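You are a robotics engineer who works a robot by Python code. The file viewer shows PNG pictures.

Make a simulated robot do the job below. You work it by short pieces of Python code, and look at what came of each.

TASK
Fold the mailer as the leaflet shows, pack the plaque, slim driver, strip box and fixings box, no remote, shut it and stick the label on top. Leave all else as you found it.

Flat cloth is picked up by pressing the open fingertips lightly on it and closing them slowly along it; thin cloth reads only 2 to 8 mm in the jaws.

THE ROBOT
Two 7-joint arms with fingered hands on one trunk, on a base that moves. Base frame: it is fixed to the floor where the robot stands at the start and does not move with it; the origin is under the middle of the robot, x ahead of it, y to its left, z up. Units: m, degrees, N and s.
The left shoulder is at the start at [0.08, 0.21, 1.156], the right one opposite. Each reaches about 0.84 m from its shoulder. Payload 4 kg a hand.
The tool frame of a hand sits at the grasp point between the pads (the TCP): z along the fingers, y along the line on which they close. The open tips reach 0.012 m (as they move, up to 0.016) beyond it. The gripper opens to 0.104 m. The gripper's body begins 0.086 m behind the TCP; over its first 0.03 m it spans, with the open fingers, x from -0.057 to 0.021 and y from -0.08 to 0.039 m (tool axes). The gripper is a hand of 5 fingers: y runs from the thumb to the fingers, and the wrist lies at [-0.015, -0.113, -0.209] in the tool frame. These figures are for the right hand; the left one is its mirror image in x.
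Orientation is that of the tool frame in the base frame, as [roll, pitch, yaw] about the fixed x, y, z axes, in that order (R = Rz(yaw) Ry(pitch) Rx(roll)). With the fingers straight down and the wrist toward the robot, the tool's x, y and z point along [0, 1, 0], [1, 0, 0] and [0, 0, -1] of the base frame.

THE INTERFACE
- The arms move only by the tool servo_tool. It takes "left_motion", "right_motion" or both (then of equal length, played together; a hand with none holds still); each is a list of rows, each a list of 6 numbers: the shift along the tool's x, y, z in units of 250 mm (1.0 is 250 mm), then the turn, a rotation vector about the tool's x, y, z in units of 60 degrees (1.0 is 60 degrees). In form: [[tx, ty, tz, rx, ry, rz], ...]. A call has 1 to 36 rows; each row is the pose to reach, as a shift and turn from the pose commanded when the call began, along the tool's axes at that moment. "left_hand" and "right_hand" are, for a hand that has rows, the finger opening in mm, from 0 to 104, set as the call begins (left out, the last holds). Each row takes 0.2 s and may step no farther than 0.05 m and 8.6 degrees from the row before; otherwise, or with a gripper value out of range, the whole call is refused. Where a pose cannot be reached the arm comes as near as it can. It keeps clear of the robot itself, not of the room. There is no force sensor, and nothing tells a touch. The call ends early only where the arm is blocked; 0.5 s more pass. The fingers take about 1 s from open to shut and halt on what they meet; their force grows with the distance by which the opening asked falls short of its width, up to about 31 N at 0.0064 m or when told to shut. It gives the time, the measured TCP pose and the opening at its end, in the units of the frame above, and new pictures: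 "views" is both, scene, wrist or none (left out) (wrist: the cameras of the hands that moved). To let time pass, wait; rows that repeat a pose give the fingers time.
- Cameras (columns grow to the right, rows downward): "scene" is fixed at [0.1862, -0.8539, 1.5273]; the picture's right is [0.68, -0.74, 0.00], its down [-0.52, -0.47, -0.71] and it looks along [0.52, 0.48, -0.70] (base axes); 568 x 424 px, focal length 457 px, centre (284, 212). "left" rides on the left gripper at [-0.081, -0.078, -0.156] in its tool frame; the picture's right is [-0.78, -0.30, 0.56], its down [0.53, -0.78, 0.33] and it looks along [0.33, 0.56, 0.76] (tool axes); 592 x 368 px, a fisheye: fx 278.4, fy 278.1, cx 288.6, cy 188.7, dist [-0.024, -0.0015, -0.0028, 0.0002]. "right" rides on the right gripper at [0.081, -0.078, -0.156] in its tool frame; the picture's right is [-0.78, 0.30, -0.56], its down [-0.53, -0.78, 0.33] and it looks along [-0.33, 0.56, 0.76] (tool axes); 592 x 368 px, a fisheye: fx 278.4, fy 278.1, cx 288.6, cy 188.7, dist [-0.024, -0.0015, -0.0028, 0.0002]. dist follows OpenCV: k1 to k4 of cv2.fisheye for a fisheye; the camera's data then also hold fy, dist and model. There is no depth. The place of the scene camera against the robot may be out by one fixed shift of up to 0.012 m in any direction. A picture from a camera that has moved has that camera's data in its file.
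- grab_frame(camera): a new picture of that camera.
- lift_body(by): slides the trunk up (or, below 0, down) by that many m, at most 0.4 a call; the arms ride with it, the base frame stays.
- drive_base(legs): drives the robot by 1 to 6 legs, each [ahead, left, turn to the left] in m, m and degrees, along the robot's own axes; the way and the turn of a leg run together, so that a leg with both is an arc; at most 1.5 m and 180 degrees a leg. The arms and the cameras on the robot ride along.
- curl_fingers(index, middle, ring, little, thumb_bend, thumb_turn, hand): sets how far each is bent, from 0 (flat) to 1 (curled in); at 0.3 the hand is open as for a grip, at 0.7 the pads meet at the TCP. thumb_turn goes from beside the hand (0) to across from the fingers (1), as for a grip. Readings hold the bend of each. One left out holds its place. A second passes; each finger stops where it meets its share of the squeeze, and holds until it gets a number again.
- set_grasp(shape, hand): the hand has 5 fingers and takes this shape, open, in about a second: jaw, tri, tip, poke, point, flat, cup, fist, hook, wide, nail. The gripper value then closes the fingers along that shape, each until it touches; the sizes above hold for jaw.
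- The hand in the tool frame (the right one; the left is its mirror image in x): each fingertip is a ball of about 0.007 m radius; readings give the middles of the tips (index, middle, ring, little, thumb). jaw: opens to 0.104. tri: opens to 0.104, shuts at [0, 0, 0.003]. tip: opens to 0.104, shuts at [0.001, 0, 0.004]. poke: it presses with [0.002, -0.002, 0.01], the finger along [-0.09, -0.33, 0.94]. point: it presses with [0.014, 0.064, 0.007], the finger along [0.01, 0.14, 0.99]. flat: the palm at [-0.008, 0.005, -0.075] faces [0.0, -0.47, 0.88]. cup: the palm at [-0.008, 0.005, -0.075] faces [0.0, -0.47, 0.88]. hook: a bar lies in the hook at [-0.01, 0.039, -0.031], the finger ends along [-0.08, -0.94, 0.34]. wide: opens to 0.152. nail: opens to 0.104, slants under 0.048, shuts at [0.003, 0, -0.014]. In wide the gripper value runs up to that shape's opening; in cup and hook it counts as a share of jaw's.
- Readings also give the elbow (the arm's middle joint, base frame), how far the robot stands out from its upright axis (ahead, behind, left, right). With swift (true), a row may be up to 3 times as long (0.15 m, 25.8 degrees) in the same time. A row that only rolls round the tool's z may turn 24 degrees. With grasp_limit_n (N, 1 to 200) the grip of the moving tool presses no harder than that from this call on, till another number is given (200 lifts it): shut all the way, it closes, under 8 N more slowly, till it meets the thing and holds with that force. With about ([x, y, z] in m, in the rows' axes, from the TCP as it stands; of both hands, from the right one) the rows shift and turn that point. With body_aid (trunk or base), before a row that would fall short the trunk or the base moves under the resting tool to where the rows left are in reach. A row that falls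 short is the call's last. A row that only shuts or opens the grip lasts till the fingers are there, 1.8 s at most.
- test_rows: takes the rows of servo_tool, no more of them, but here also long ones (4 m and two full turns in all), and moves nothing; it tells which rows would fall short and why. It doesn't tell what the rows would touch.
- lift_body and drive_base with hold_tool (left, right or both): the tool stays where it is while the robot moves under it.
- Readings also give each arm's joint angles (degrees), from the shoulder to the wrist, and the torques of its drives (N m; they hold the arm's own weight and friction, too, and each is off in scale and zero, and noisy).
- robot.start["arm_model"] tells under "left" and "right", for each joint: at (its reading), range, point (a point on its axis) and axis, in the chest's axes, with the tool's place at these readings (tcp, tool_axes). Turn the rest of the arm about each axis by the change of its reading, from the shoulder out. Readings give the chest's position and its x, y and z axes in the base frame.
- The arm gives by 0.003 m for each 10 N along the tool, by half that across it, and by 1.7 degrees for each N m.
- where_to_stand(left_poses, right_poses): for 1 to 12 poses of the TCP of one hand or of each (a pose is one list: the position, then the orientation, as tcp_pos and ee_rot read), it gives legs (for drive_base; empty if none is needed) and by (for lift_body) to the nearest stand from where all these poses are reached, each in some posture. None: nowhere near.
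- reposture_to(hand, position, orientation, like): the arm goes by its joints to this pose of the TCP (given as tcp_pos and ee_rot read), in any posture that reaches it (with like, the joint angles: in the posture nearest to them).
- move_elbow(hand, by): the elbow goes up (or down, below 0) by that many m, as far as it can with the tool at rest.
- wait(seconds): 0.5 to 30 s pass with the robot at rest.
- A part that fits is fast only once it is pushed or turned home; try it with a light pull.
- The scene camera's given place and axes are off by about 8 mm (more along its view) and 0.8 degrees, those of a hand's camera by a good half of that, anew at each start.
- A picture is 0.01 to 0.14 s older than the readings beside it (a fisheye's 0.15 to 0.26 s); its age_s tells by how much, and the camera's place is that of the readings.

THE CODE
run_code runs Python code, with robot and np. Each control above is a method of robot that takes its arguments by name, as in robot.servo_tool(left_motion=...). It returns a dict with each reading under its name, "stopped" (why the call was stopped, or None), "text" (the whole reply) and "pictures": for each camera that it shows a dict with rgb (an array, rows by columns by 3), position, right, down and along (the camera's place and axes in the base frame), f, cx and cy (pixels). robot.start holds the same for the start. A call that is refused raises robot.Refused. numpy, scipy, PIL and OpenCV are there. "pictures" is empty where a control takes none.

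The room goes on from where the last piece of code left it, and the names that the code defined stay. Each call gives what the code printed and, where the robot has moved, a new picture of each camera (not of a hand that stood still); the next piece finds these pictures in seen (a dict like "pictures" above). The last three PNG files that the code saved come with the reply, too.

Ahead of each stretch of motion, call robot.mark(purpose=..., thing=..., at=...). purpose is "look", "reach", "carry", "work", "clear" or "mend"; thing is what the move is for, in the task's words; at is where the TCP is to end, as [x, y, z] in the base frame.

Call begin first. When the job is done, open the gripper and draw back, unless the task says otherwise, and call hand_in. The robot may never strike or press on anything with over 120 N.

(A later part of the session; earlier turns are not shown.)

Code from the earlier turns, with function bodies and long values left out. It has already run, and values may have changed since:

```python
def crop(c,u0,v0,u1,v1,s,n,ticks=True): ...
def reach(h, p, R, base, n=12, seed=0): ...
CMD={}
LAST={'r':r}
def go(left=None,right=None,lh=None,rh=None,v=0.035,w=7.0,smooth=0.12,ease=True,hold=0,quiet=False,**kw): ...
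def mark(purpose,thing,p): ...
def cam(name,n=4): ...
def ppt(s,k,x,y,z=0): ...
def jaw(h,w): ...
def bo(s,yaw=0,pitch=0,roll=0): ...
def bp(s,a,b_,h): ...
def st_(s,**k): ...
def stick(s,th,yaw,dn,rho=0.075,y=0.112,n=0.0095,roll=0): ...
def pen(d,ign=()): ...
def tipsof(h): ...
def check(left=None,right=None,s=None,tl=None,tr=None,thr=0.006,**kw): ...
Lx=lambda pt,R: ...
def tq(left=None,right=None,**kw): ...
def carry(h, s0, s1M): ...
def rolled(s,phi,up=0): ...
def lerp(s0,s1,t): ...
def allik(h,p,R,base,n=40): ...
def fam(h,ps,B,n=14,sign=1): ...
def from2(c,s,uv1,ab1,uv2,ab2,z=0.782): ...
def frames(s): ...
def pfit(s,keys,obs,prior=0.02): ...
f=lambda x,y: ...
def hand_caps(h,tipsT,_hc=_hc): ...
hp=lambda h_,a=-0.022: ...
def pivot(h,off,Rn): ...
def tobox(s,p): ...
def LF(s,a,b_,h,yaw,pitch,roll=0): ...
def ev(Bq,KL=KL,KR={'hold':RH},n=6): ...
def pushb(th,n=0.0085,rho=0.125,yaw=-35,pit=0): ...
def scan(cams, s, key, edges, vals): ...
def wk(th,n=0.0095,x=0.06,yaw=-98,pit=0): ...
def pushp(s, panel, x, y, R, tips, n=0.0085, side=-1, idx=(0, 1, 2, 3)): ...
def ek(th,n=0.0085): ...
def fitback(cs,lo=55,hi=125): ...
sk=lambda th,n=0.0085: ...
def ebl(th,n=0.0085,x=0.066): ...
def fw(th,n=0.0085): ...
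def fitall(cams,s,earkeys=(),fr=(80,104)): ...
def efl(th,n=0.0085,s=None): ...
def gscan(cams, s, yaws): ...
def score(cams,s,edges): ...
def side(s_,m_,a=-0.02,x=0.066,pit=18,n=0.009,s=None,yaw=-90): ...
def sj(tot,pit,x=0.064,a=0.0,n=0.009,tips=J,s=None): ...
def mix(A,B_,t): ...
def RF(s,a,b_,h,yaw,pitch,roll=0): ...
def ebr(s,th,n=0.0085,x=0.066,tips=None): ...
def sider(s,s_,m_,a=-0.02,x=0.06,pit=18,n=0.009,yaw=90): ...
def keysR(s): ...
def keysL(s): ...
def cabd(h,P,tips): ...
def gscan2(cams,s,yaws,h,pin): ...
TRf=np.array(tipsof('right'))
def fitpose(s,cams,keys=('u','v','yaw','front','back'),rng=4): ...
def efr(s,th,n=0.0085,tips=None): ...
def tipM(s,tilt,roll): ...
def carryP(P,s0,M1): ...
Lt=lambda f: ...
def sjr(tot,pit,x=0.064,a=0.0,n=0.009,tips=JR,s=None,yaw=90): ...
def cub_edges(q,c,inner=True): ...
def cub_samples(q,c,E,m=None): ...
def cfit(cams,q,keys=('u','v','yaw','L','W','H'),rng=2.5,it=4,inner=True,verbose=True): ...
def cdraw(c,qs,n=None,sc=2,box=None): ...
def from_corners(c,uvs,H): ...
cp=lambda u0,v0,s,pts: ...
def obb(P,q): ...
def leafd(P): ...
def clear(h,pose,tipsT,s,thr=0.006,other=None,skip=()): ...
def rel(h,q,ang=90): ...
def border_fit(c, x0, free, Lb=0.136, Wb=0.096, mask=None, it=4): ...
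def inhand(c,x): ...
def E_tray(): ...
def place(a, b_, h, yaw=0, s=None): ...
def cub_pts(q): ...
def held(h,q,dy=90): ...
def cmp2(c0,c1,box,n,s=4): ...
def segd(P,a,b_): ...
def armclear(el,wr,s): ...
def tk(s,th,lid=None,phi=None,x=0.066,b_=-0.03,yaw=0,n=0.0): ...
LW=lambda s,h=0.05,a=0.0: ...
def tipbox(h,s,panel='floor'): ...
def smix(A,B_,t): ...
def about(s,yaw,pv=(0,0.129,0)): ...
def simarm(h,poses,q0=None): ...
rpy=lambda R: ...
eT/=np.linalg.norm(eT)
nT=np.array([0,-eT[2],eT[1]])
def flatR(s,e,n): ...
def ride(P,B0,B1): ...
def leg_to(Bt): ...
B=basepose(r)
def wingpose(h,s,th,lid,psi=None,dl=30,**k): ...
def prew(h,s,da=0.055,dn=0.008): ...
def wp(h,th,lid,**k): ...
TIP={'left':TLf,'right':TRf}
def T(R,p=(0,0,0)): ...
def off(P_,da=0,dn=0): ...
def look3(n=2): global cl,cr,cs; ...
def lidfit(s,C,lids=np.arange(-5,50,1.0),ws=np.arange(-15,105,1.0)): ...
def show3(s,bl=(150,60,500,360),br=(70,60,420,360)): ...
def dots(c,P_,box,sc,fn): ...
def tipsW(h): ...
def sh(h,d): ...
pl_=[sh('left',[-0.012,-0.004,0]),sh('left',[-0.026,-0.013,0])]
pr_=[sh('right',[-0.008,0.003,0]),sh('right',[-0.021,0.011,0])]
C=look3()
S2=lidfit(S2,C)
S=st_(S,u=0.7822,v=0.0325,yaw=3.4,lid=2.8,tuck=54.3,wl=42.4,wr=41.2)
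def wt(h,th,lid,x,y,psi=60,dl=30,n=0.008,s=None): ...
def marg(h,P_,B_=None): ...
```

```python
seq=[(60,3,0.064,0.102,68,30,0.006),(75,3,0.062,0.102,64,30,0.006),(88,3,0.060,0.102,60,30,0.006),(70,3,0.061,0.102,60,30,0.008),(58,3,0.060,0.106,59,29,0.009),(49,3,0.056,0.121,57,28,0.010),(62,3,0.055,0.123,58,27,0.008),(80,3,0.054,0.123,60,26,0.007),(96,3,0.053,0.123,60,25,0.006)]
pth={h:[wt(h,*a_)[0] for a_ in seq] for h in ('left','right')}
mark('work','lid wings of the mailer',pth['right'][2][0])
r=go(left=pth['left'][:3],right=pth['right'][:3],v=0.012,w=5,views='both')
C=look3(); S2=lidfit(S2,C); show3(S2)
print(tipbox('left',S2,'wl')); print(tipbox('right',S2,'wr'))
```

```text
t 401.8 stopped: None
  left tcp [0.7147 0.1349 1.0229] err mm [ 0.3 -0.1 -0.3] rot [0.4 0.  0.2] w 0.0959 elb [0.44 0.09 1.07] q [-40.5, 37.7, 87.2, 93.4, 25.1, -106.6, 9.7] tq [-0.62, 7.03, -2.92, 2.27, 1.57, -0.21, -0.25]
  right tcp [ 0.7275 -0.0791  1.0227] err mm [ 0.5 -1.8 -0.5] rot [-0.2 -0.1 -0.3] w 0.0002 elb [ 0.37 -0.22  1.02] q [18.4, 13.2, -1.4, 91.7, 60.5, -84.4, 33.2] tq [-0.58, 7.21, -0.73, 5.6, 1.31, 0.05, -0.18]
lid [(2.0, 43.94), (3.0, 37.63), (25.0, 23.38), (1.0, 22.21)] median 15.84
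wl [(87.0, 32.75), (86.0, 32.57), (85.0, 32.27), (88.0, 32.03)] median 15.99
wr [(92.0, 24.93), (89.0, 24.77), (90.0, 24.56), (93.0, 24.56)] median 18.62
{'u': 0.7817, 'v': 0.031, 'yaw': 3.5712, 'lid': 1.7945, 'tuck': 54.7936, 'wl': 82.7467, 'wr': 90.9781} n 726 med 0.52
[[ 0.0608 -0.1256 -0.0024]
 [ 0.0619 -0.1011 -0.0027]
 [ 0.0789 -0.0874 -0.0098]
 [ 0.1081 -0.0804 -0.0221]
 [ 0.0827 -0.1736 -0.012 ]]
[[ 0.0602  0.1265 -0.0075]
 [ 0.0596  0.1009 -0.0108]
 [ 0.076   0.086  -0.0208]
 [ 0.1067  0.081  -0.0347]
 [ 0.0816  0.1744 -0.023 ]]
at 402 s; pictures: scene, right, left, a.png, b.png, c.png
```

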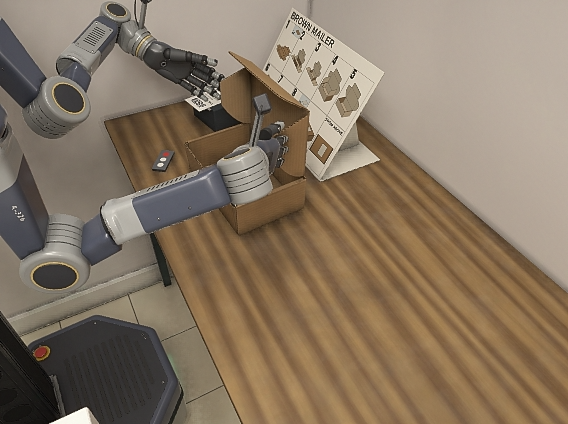

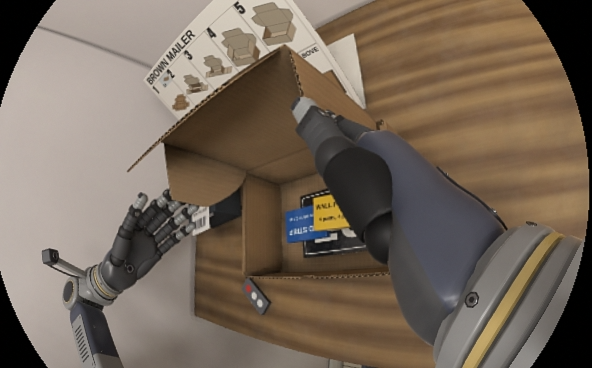

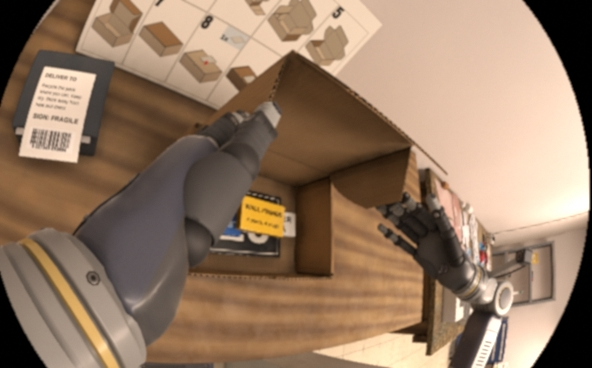

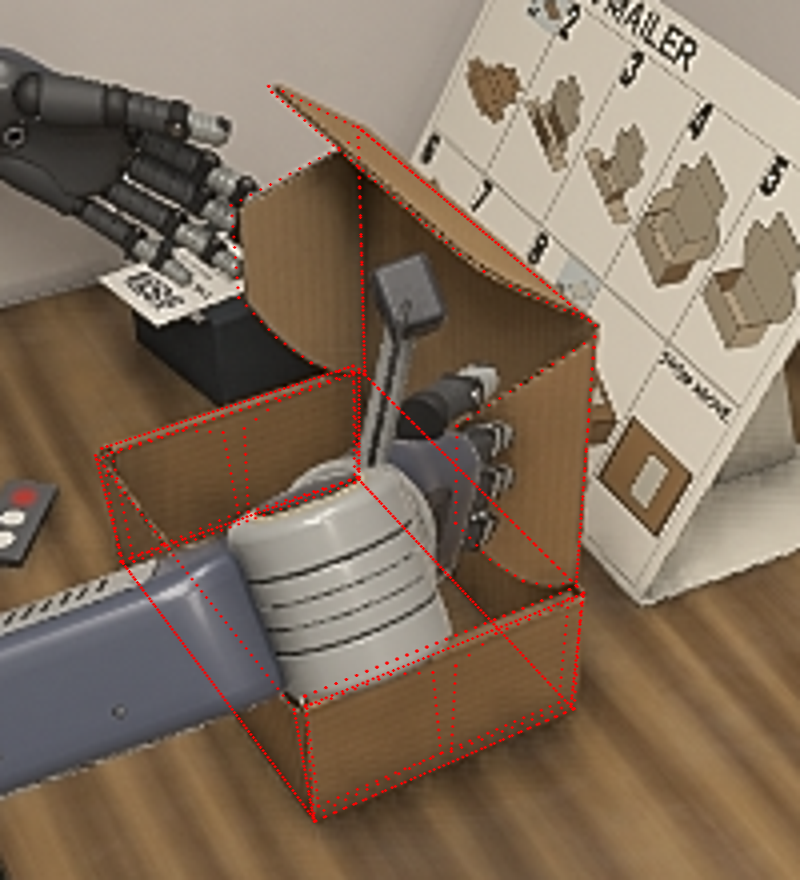

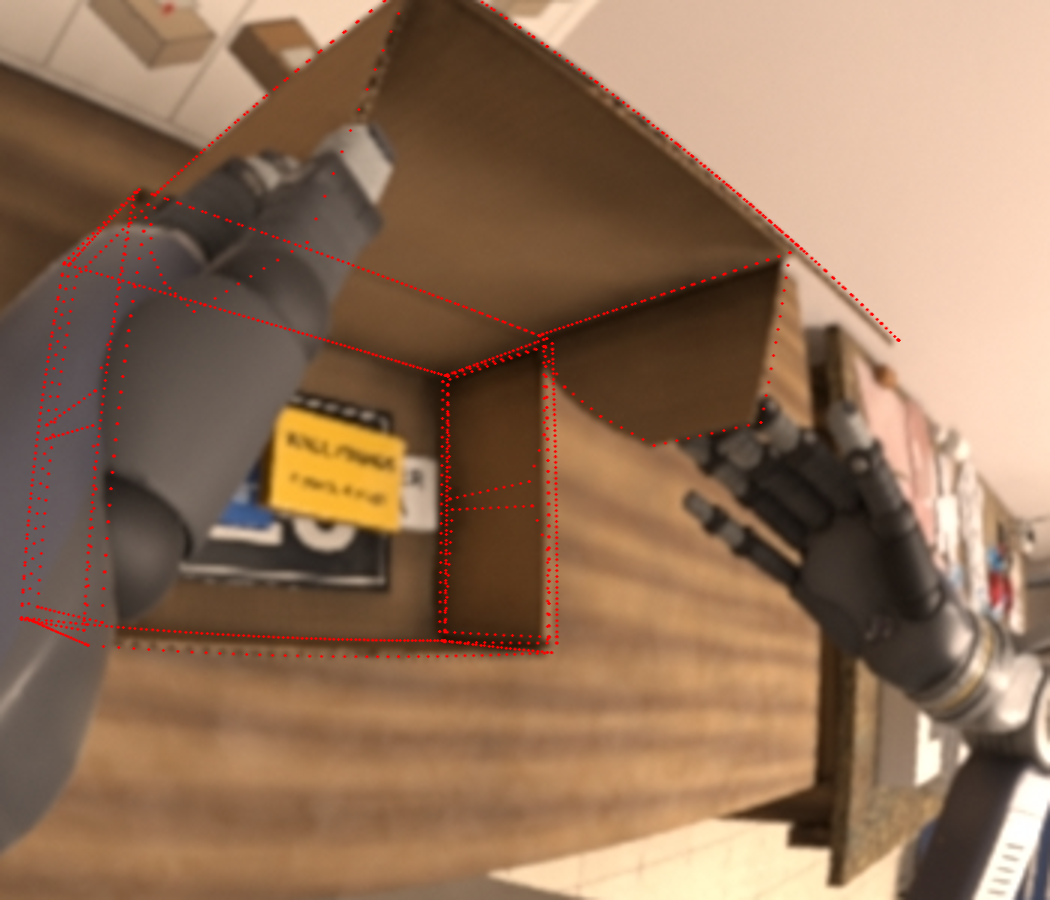

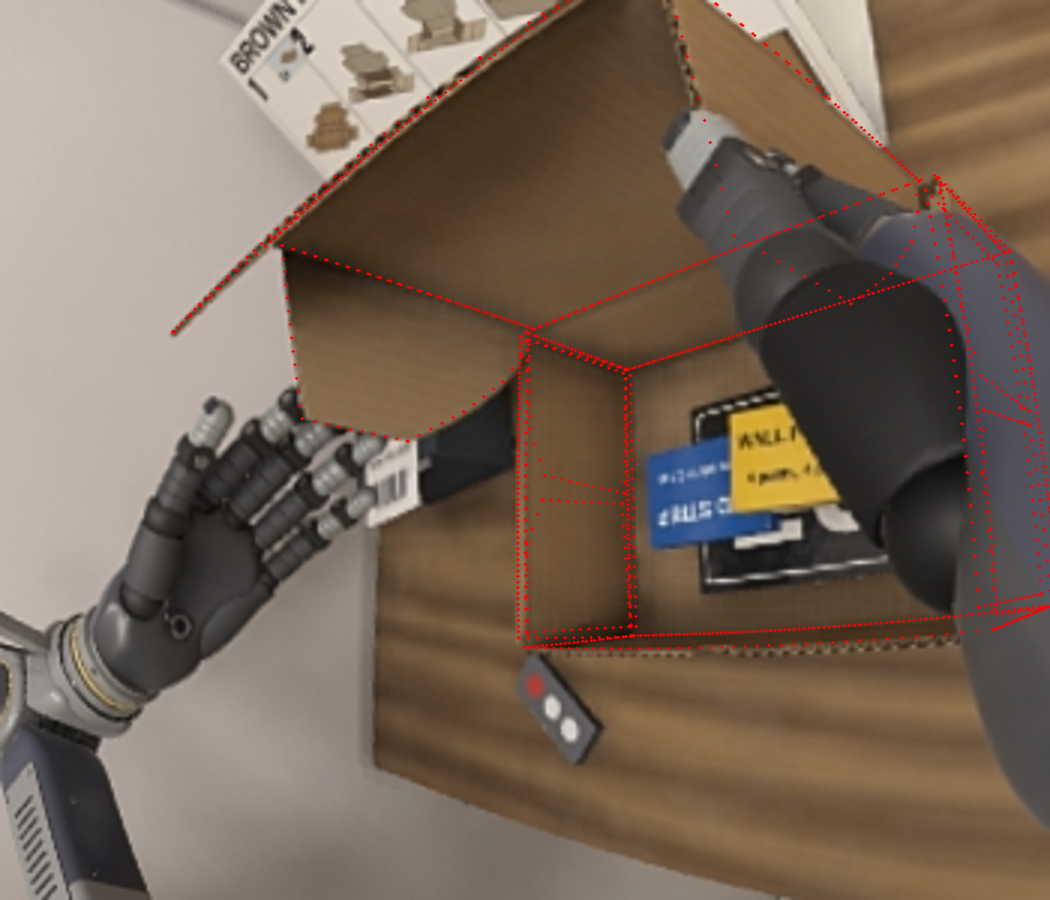

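```python
mark('work','lid wings of the mailer',pth['right'][-1][0])
r=go(left=pth['left'][3:],right=pth['right'][3:],v=0.016,w=5,smooth=0.08,views='both')
C=look3(); S2=lidfit(S2,C); show3(S2,(100,20,450,320),(130,20,480,320))
print(tipbox('left',S2,'wl')); print(tipbox('right',S2,'wr'))
```

```text
t 403.9 stopped: None
  left tcp [0.7184 0.1301 1.0403] err mm [1.1 0.5 2.1] rot [0.1 0.3 0.4] w 0.0959 elb [0.44 0.08 1.08] q [-41.7, 38.8, 89.8, 94.1, 28.5, -106.5, 7.8] tq [-1.07, 6.66, -3.03, 2.29, 1.48, -0.26, -0.23]
  right tcp [ 0.7304 -0.0723  1.0381] err mm [ 1.1 -0.7 -0.1] rot [ 0.  -0.2 -0.4] w 0.0002 elb [ 0.36 -0.22  1.02] q [17.4, 12.3, -0.4, 92.2, 64.3, -81.7, 30.3] tq [-0.75, 6.61, -0.9, 5.73, 1.39, 0.05, -0.1]
lid [(2.0, 43.53), (1.0, 34.46), (3.0, 23.88), (24.0, 22.82)] median 17.77
wl [(93.0, 31.82), (94.0, 31.78), (95.0, 31.61), (96.0, 31.56)] median 15.9
wr [(98.0, 26.46), (94.0, 26.37), (97.0, 26.32), (99.0, 26.17)] median 17.07
{'u': 0.7844, 'v': 0.0321, 'yaw': 2.9217, 'lid': 2.8901, 'tuck': 53.8901, 'wl': 91.5576, 'wr': 96.4061} n 699 med 0.33
[[ 0.0557 -0.151  -0.0051]
 [ 0.0539 -0.1255 -0.0042]
 [ 0.071  -0.1095 -0.0135]
 [ 0.0972 -0.1015 -0.0308]
 [ 0.0793 -0.1958 -0.0199]]
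[[ 0.0494  0.1499 -0.0095]
 [ 0.051   0.1233 -0.0083]
 [ 0.0671  0.108  -0.0175]
 [ 0.0947  0.1    -0.035 ]
 [ 0.0759  0.1951 -0.0257]]
at 404 s; pictures: scene, right, left, a.png, b.png, c.png
```

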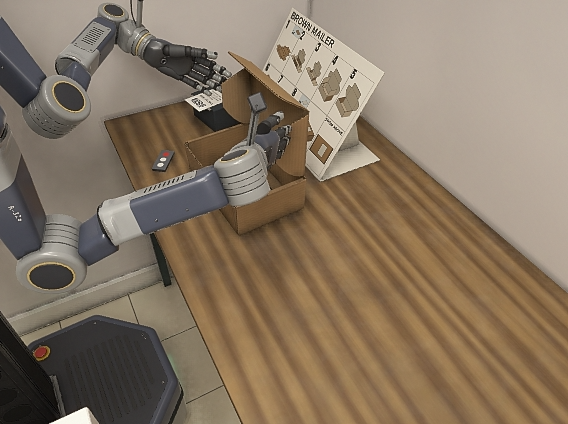

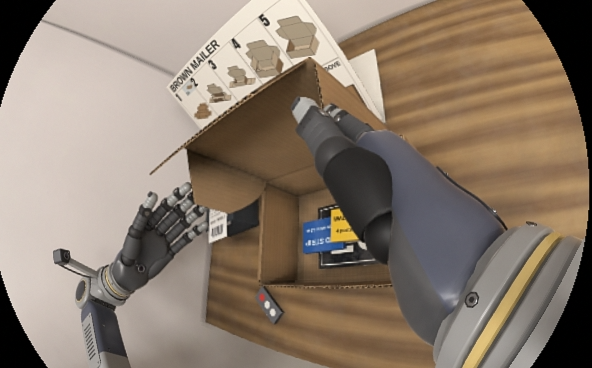

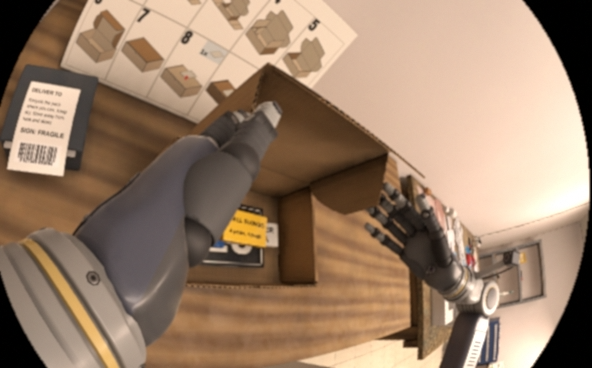

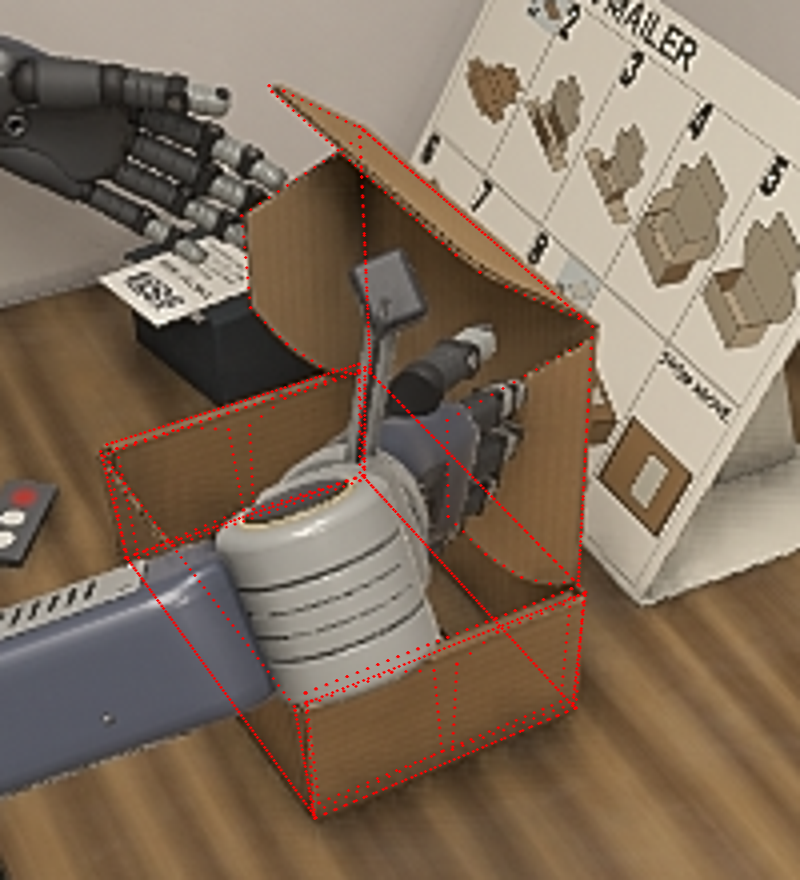

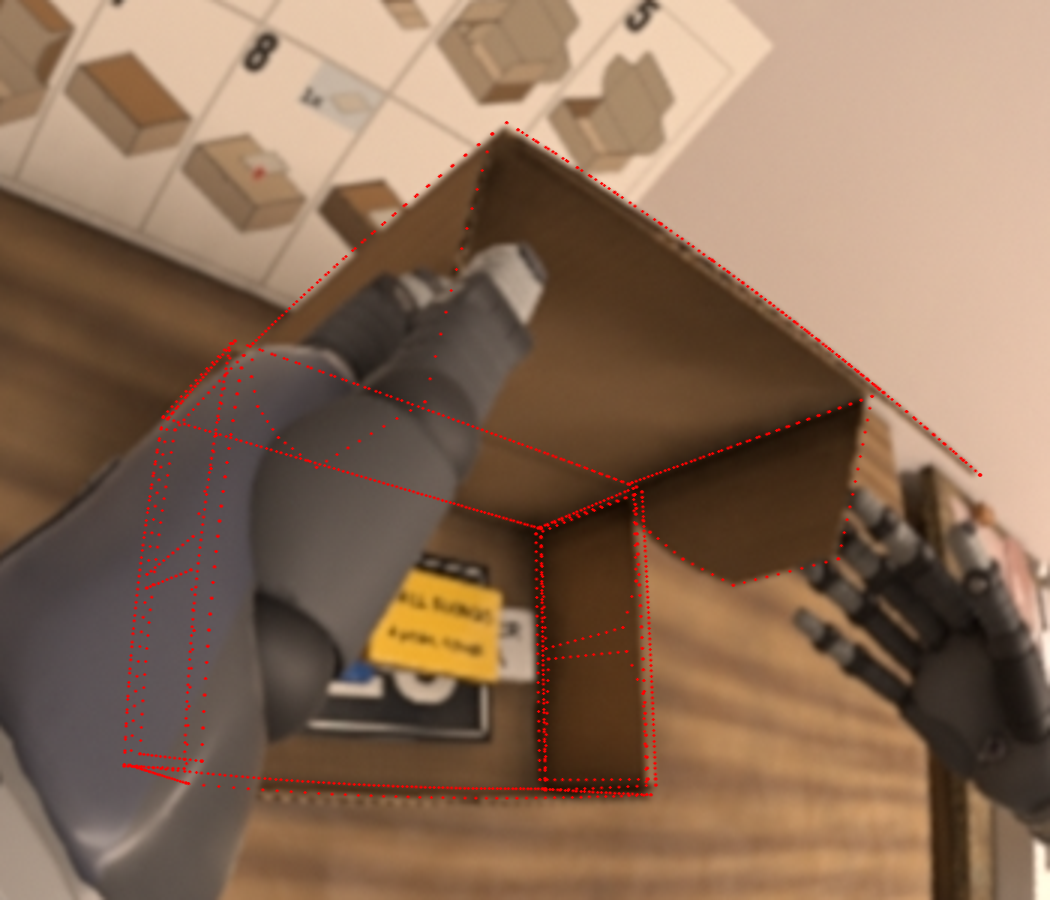

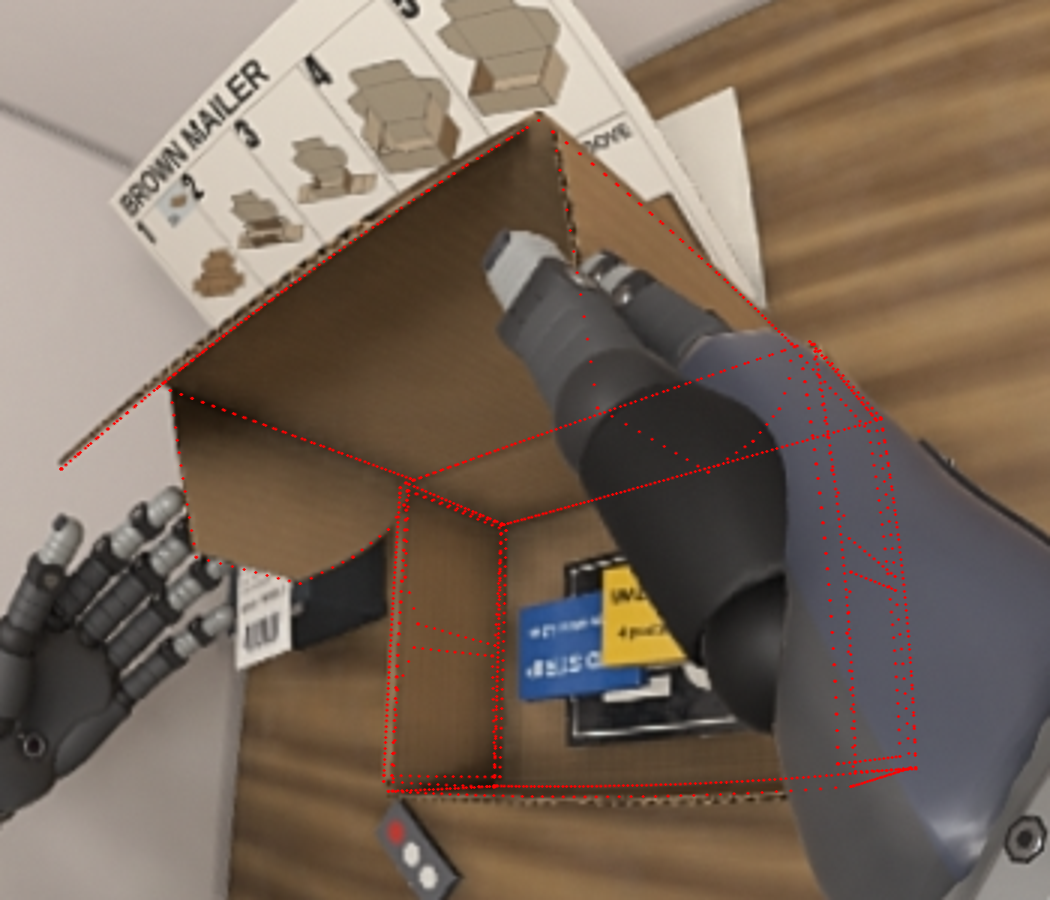

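```python
NN={'left':0.0015,'right':0.005}
def tl(h,lid): return wt(h,96,lid,0.053,0.1225,60,np.interp(lid,[3,50],[25,20]),NN[h])[0]
for h in ('left','right'):
    for lid in (30,45,52):
        print(h,lid,clear(h,tl(h,lid),TIP[h],frames(st_(S,lid=lid,wl=98,wr=98)),0.010))
pth={h:[tl(h,l_) for l_ in (4,10,17,24,30)] for h in NN}
mark('work','lid of the mailer, wings into the box',pth['right'][-1][0])
r=go(left=pth['left'],right=pth['right'],v=[0.004,0.012,0.012,0.012,0.012],w=5,smooth=0.08,views='both')
C=look3(); S2=lidfit(S2,C); show3(S2,(100,20,450,320),(130,20,480,320))
print(tipbox('left',S2,'wl')); print(tipbox('right',S2,'wr'))
```

```text
left 30 {'tt-tuck': 8, 't0-wl': -6, 't1-wl': -6, 't2-wl': 5}
left 45 {'tt-tuck': 9, 't0-wl': -7, 't1-wl': -6, 't2-wl': 5}
left 52 {'t3-fl': 8, 'tt-tuck': 10, 't0-wl': -7, 't1-wl': -6, 't2-wl': 5, 't3-sl': 3, 't3-ml': 3}
right 30 {'t0-wr': -3, 't1-wr': -3, 't2-wr': 9}
right 45 {'t0-wr': -3, 't1-wr': -3, 't2-wr': 9}
right 52 {'t0-wr': -3, 't1-wr': -3, 't2-wr': 9, 't3-sr': 6, 't3-mr': 6}
t 406.2 stopped: None
  left tcp [0.6685 0.1225 0.9978] err mm [ 1.9 -0.8  1.6] rot [-0.2 -0.3  0.2] w 0.0 elb [0.38 0.08 1.05] q [-57.2, 29.8, 106.1, 96.2, 40.4, -103.5, 1.9] tq [0.98, 4.32, -2.7, 3.28, 1.28, -0.18, -0.15]
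  right tcp [ 0.6786 -0.0751  0.9956] err mm [ 0.6 -0.3 -0.5] rot [-0.  -0.1 -0.3] w 0.0002 elb [ 0.31 -0.2   1.01] q [19.3, 0.5, 1.5, 94.4, 68.8, -80.5, 18.3] tq [0.45, 5.43, -0.19, 5.78, 1.08, 0.14, -0.1]
lid [(3.0, 43.8), (4.0, 33.51), (2.0, 32.98), (39.0, 23.71)] median 14.35
wl [(65.0, 42.76), (67.0, 42.02), (63.0, 41.31), (66.0, 41.16)] median 16.15
wr [(64.0, 37.18), (65.0, 36.52), (63.0, 35.34), (67.0, 33.86)] median 14.61
{'u': 0.7836, 'v': 0.0309, 'yaw': 3.3518, 'lid': 1.5458, 'tuck': 57.0746, 'wl': 64.44, 'wr': 66.0824} n 770 med 0.51
[[ 0.0949 -0.1103  0.0494]
 [ 0.0927 -0.0847  0.048 ]
 [ 0.1092 -0.0679  0.0458]
 [ 0.1395 -0.0574  0.042 ]
 [ 0.1265 -0.1531  0.0442]]
[[0.0961 0.1087 0.0401]
 [0.0958 0.0826 0.0449]
 [0.1125 0.0656 0.0421]
 [0.1448 0.0543 0.041 ]
 [0.1302 0.1518 0.0399]]
at 406 s; pictures: scene, right, left, a.png, b.png, c.png
```

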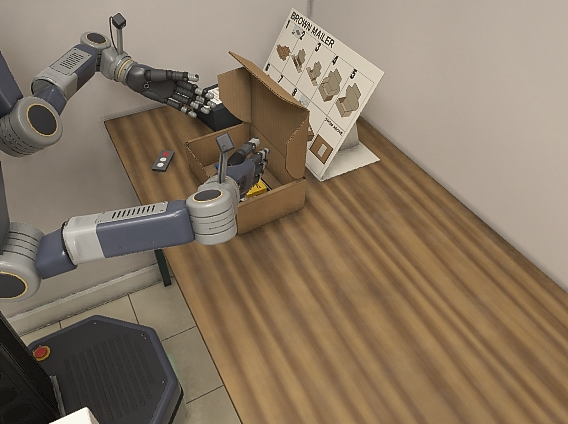

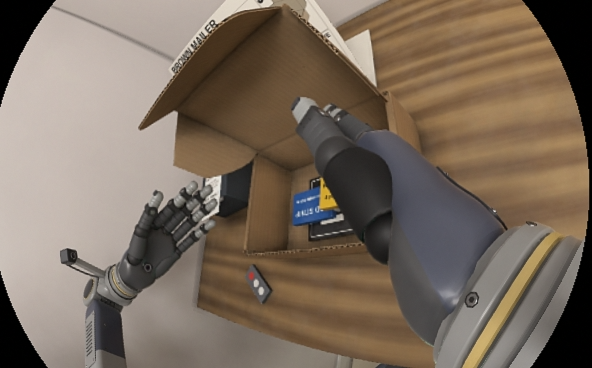

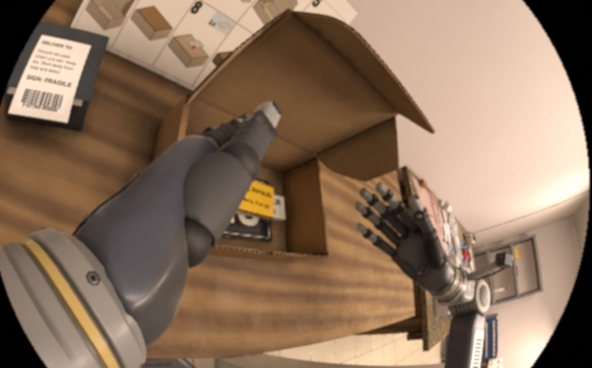

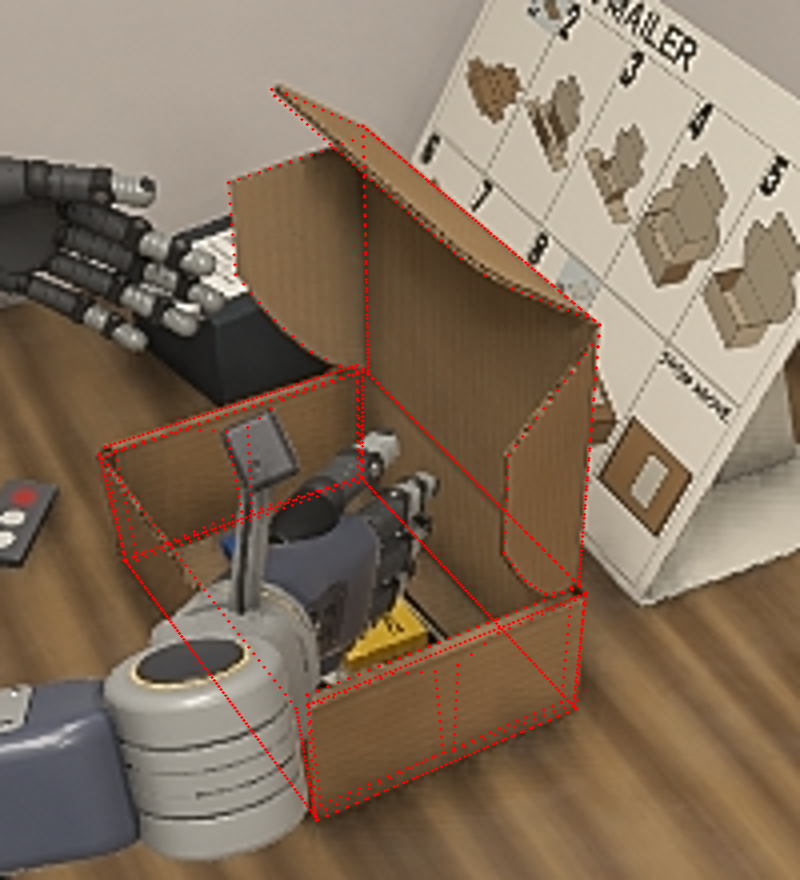

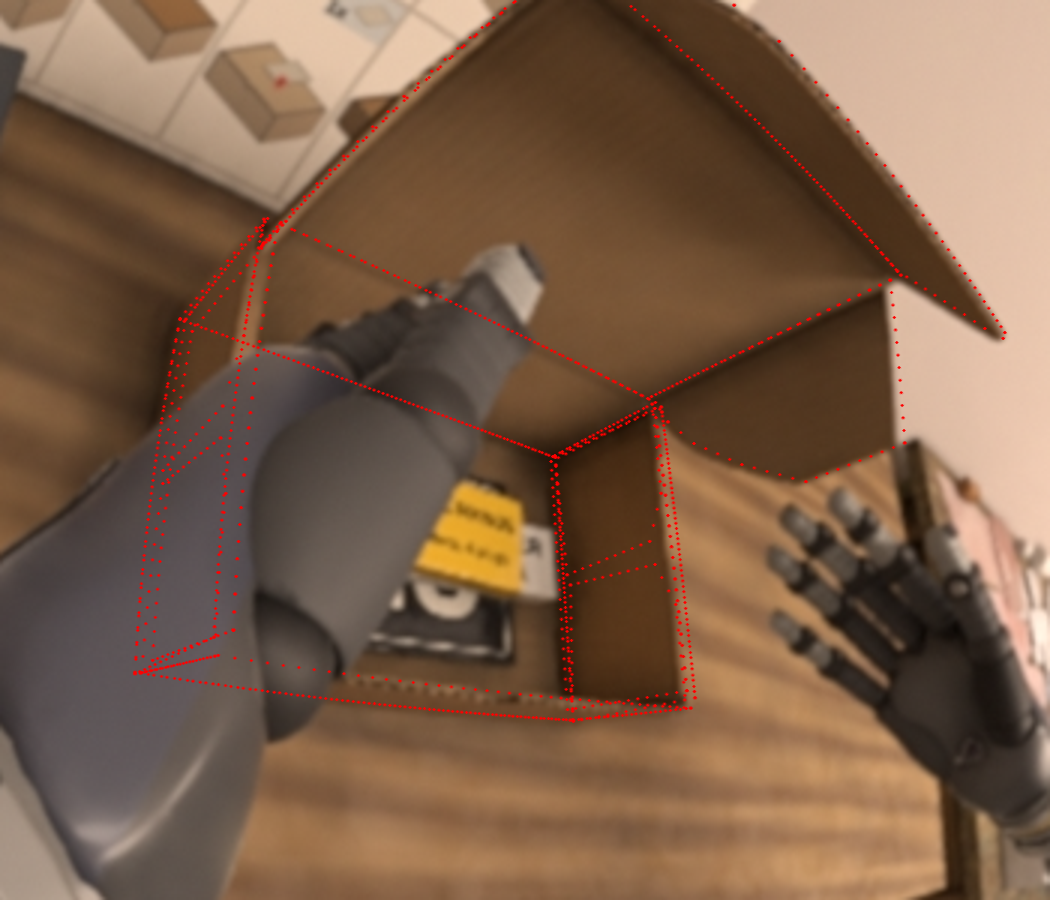

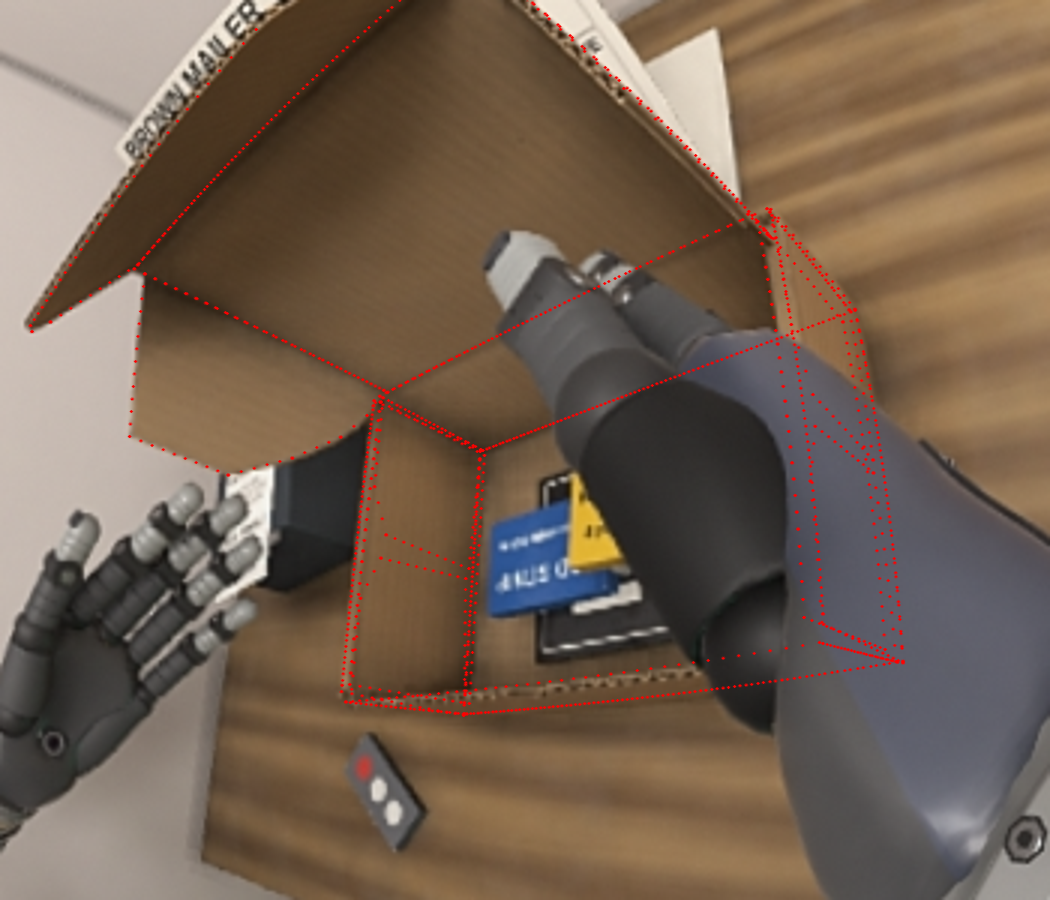

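```python
S=st_(S,u=0.783,v=0.032,yaw=3.2,lid=2.3,tuck=55,wl=65,wr=65.5)
mark('mend','lid of the mailer (thumb set to push it)',CMD['right'][0])
r=robot.curl_fingers(thumb_turn=0.55,hand='right'); LAST['r']=r
print(r['right_bend'],r['right_fingertips'])
TH=np.array([np.array(robot.wait(seconds=0.5)['right_fingertips'])[4] for _ in range(0)]+[np.array(r['right_fingertips'])[4]]).mean(0)
print(TH,'x,e,n',TH[0],TH@eT,TH@nT,'rel middle',(TH-TRf[1])[0],(TH-TRf[1])@eT,(TH-TRf[1])@nT)
print([(j['range']) for j in robot.start['arm_model']['right']['joints']] if 'joints' in robot.start['arm_model']['right'] else robot.start['arm_model']['right'])
```

```text
[0.0, 0.0, 0.0, 0.01, 0.7, 0.01] [[0.0131, 0.099, -0.0277], [-0.0109, 0.1057, -0.0185], [-0.0329, 0.0977, -0.0238], [-0.0551, 0.0737, -0.034], [0.0402, 0.0542, -0.0433]]
[ 0.0402  0.0542 -0.0433] x,e,n 0.0402 0.027409488160007843 -0.06372793703554501 rel middle 0.0519 -0.05686879907690784 0.0030511787149045157
{'at': [73.24, 46.55, -34.82, 125.05, 54.47, -115.3, 5.77], 'range': [[-107.0, 107.0], [-66.0, 124.0], [-147.0, 147.0], [2.0, 147.0], [-164.0, 164.0], [-115.0, 115.0], [-172.0, 172.0]], 'point': [[0.0777, -0.2081, 0.0706], [0.0779, -0.2082, 0.0006], [0.0968, -0.2709, -0.0612], [0.1269, -0.4096, -0.2173], [0.1594, -0.385, -0.1281], [0.253, -0.366, 0.0522], [0.2953, -0.3662, -0.0036]], 'axis': [[0.0019, -0.0015, -1.0], [-0.9575, -0.2884, -0.0013], [0.2106, -0.6961, -0.6863], [-0.6736, -0.6122, 0.4142], [0.459, 0.0928, 0.8836], [0.08, -0.9948, 0.0629], [0.6038, -0.0019, -0.7971]], 'slides': [False, False, False, False, False, False, False], 'tcp': [0.367, -0.3515, -0.1568], 'tool_axes': [[0.0002, 1.0, -0.0022], [1.0, -0.0002, 0.0025], [0.0025, -0.0022, -1.0]]}
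at 407 s; pictures: scene, right, left
```

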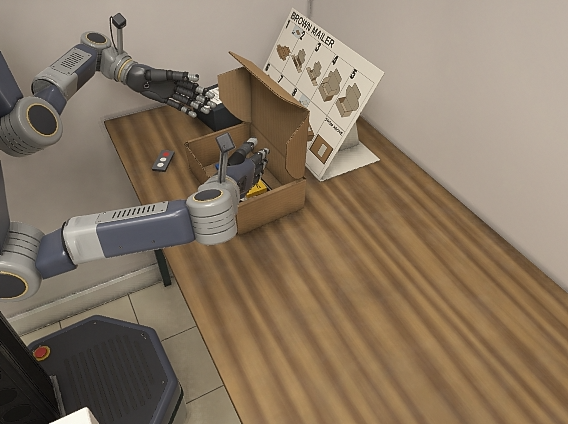

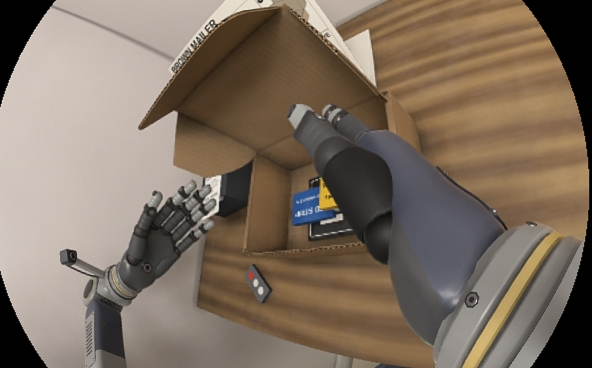

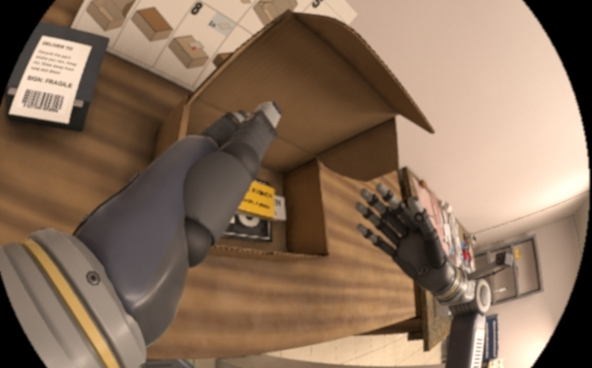

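```python
print(r['text'][:2500]); print(r['stopped'])
c1=cam('right',2); c2=cam('left',2)
crop(c1,250,60,480,290,4,'a.png'); crop(c2,340,160,500,320,6,'b.png')
```

```text
time: 407.1
left_tcp_pos: [0.6719, -0.103, 0.9979]
left_ee_rot: [-118.1, 68.1, 134.5]
left_grip_width: 0.0964
left_shape: flat
left_bend: [0.0, 0.0, 0.0, 0.0, 0.7, 0.0]
left_fingertips: [[-0.0118, 0.0955, -0.0237], [0.0114, 0.1057, -0.019], [0.033, 0.0977, -0.0243], [0.0538, 0.0766, -0.0373], [-0.0403, 0.0569, -0.0471]]
left_joint angles: [-57.1, 29.9, 106.0, 96.2, 40.3, -103.6, 1.9]
left_joint torques: [0.46, 4.54, -2.35, 3.13, 1.38, -0.09, -0.19]
left_elbow: [0.3853, -0.0486, 1.0535]
right_tcp_pos: [0.6169, -0.293, 0.9958]
right_ee_rot: [-118.3, -67.9, 14.2]
right_grip_width: 0.0395
right_shape: fingers
right_bend: [0.0, 0.0, 0.0, 0.01, 0.7, 0.01]
right_fingertips: [[0.0131, 0.099, -0.0277], [-0.0109, 0.1057, -0.0185], [-0.0329, 0.0977, -0.0238], [-0.0551, 0.0737, -0.034], [0.0402, 0.0542, -0.0433]]
right_joint angles: [19.2, 0.6, 1.5, 94.4, 68.8, -80.5, 18.4]
right_joint torques: [0.53, 5.11, -0.31, 5.81, 1.17, 0.28, -0.1]
right_elbow: [0.2258, -0.2862, 1.0122]
trunk travel left (down, up): [-0.687, 0.153]
robot x, y, heading: [0.2204, -0.0716, -16.6]
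stands out: [0.551, 0.27, 0.361, 0.367]
chest position: [0.2253, -0.074, 1.311]
chest axes: [[0.9584, -0.2855, -0.0018], [0.2855, 0.9584, 0.0003], [0.0017, -0.0008, 1.0]]
None
at 407 s; pictures: a.png, b.png
```

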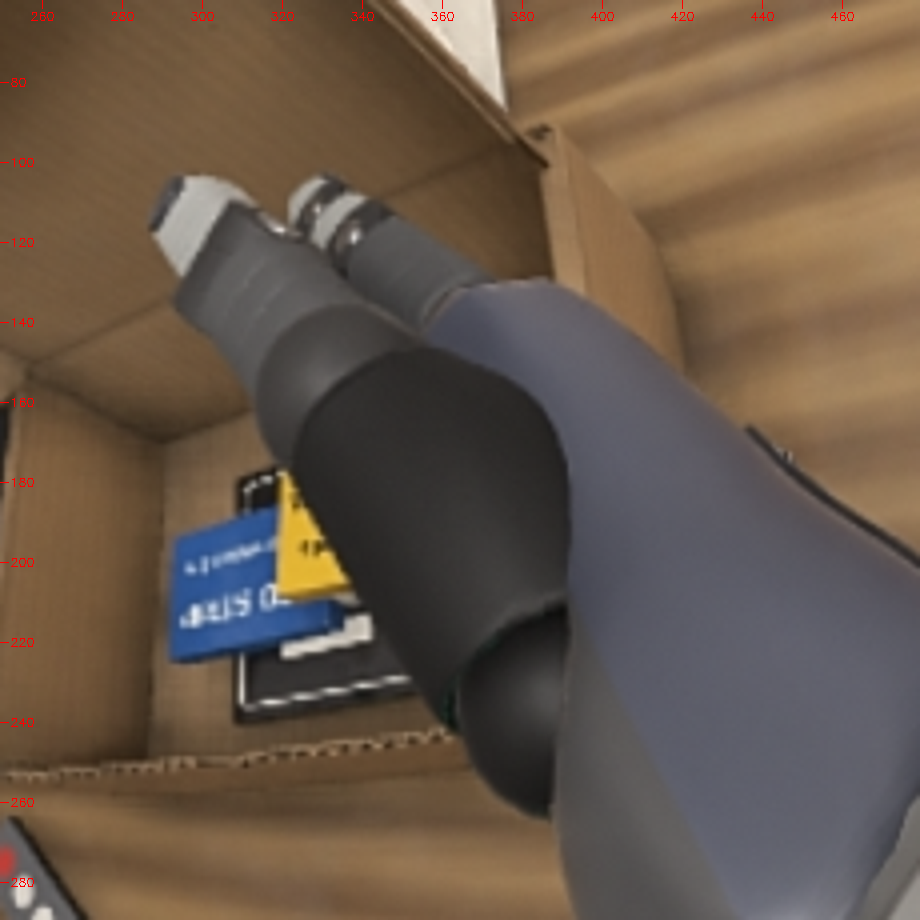

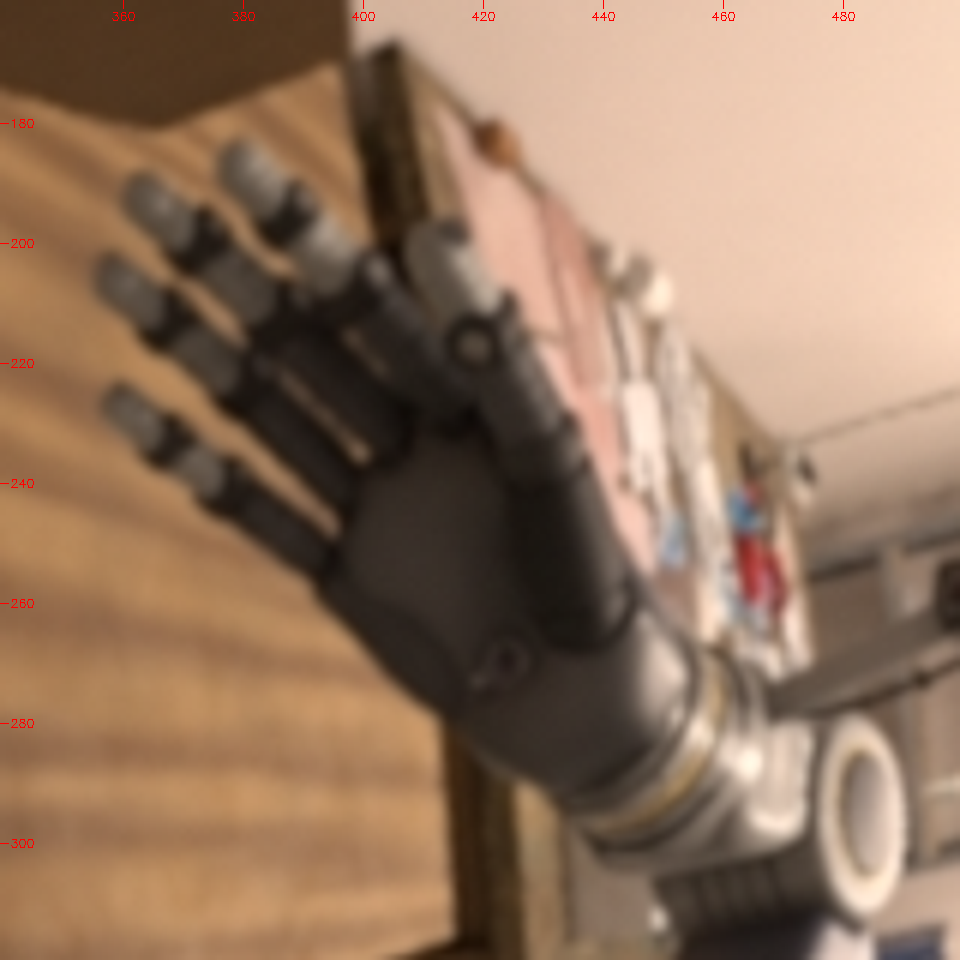

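```python
r=robot.curl_fingers(index=0,thumb_bend=0.55,thumb_turn=0.6,hand='right'); LAST['r']=r
print(r['right_bend'],r['right_fingertips'])
TH=np.array(r['right_fingertips'])[4]
print(TH,'x,e,n',TH[0],TH@eT,TH@nT,'rel middle',(TH-TRf[1])[0],(TH-TRf[1])@eT,(TH-TRf[1])@nT)
```

```text
[0.0, 0.0, 0.0, 0.0, 0.73, 0.22] [[0.0117, 0.0958, -0.0245], [-0.0109, 0.1057, -0.0185], [-0.0329, 0.0977, -0.0238], [-0.0549, 0.0754, -0.0359], [0.078, 0.0085, -0.0393]]
[ 0.078   0.0085 -0.0393] x,e,n 0.078 -0.011016920254768556 -0.03866998148564427 rel middle 0.0897 -0.09529520749168423 0.02810913426480526
at 408 s; pictures: scene, right
```

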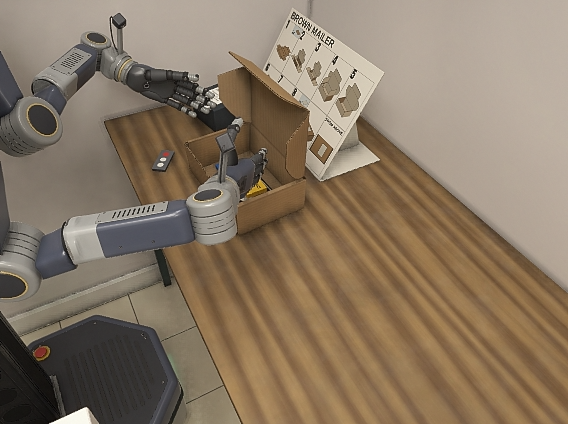

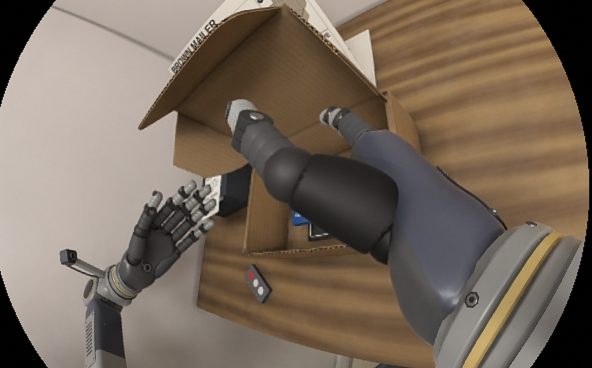

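```python
r=robot.wait(seconds=0.5); LAST['r']=r
print(r['right_bend'],r['right_fingertips'])
TH=np.array(r['right_fingertips'])[4]
print(TH,'x,e,n',TH[0],TH@eT,TH@nT,'rel middle',(TH-TRf[1])[0],(TH-TRf[1])@eT,(TH-TRf[1])@nT)
c1=cam('right',2); c2=cam('left',2); c3=cam('scene',2)
crop(c2,340,140,500,320,6,'b.png'); crop(c3,170,90,310,250,6,'a.png')
```

```text
[0.0, 0.0, 0.0, 0.0, 0.56, 0.34] [[0.0117, 0.0958, -0.0245], [-0.0109, 0.1057, -0.0185], [-0.0329, 0.0977, -0.0238], [-0.0549, 0.0754, -0.0359], [0.0751, -0.0214, -0.0237]]
[ 0.0751 -0.0214 -0.0237] x,e,n 0.0751 -0.03004168109868696 -0.01082346509971712 rel middle 0.0868 -0.11431996833560264 0.055955650650732415
at 409 s; pictures: scene, right, b.png, a.png
```

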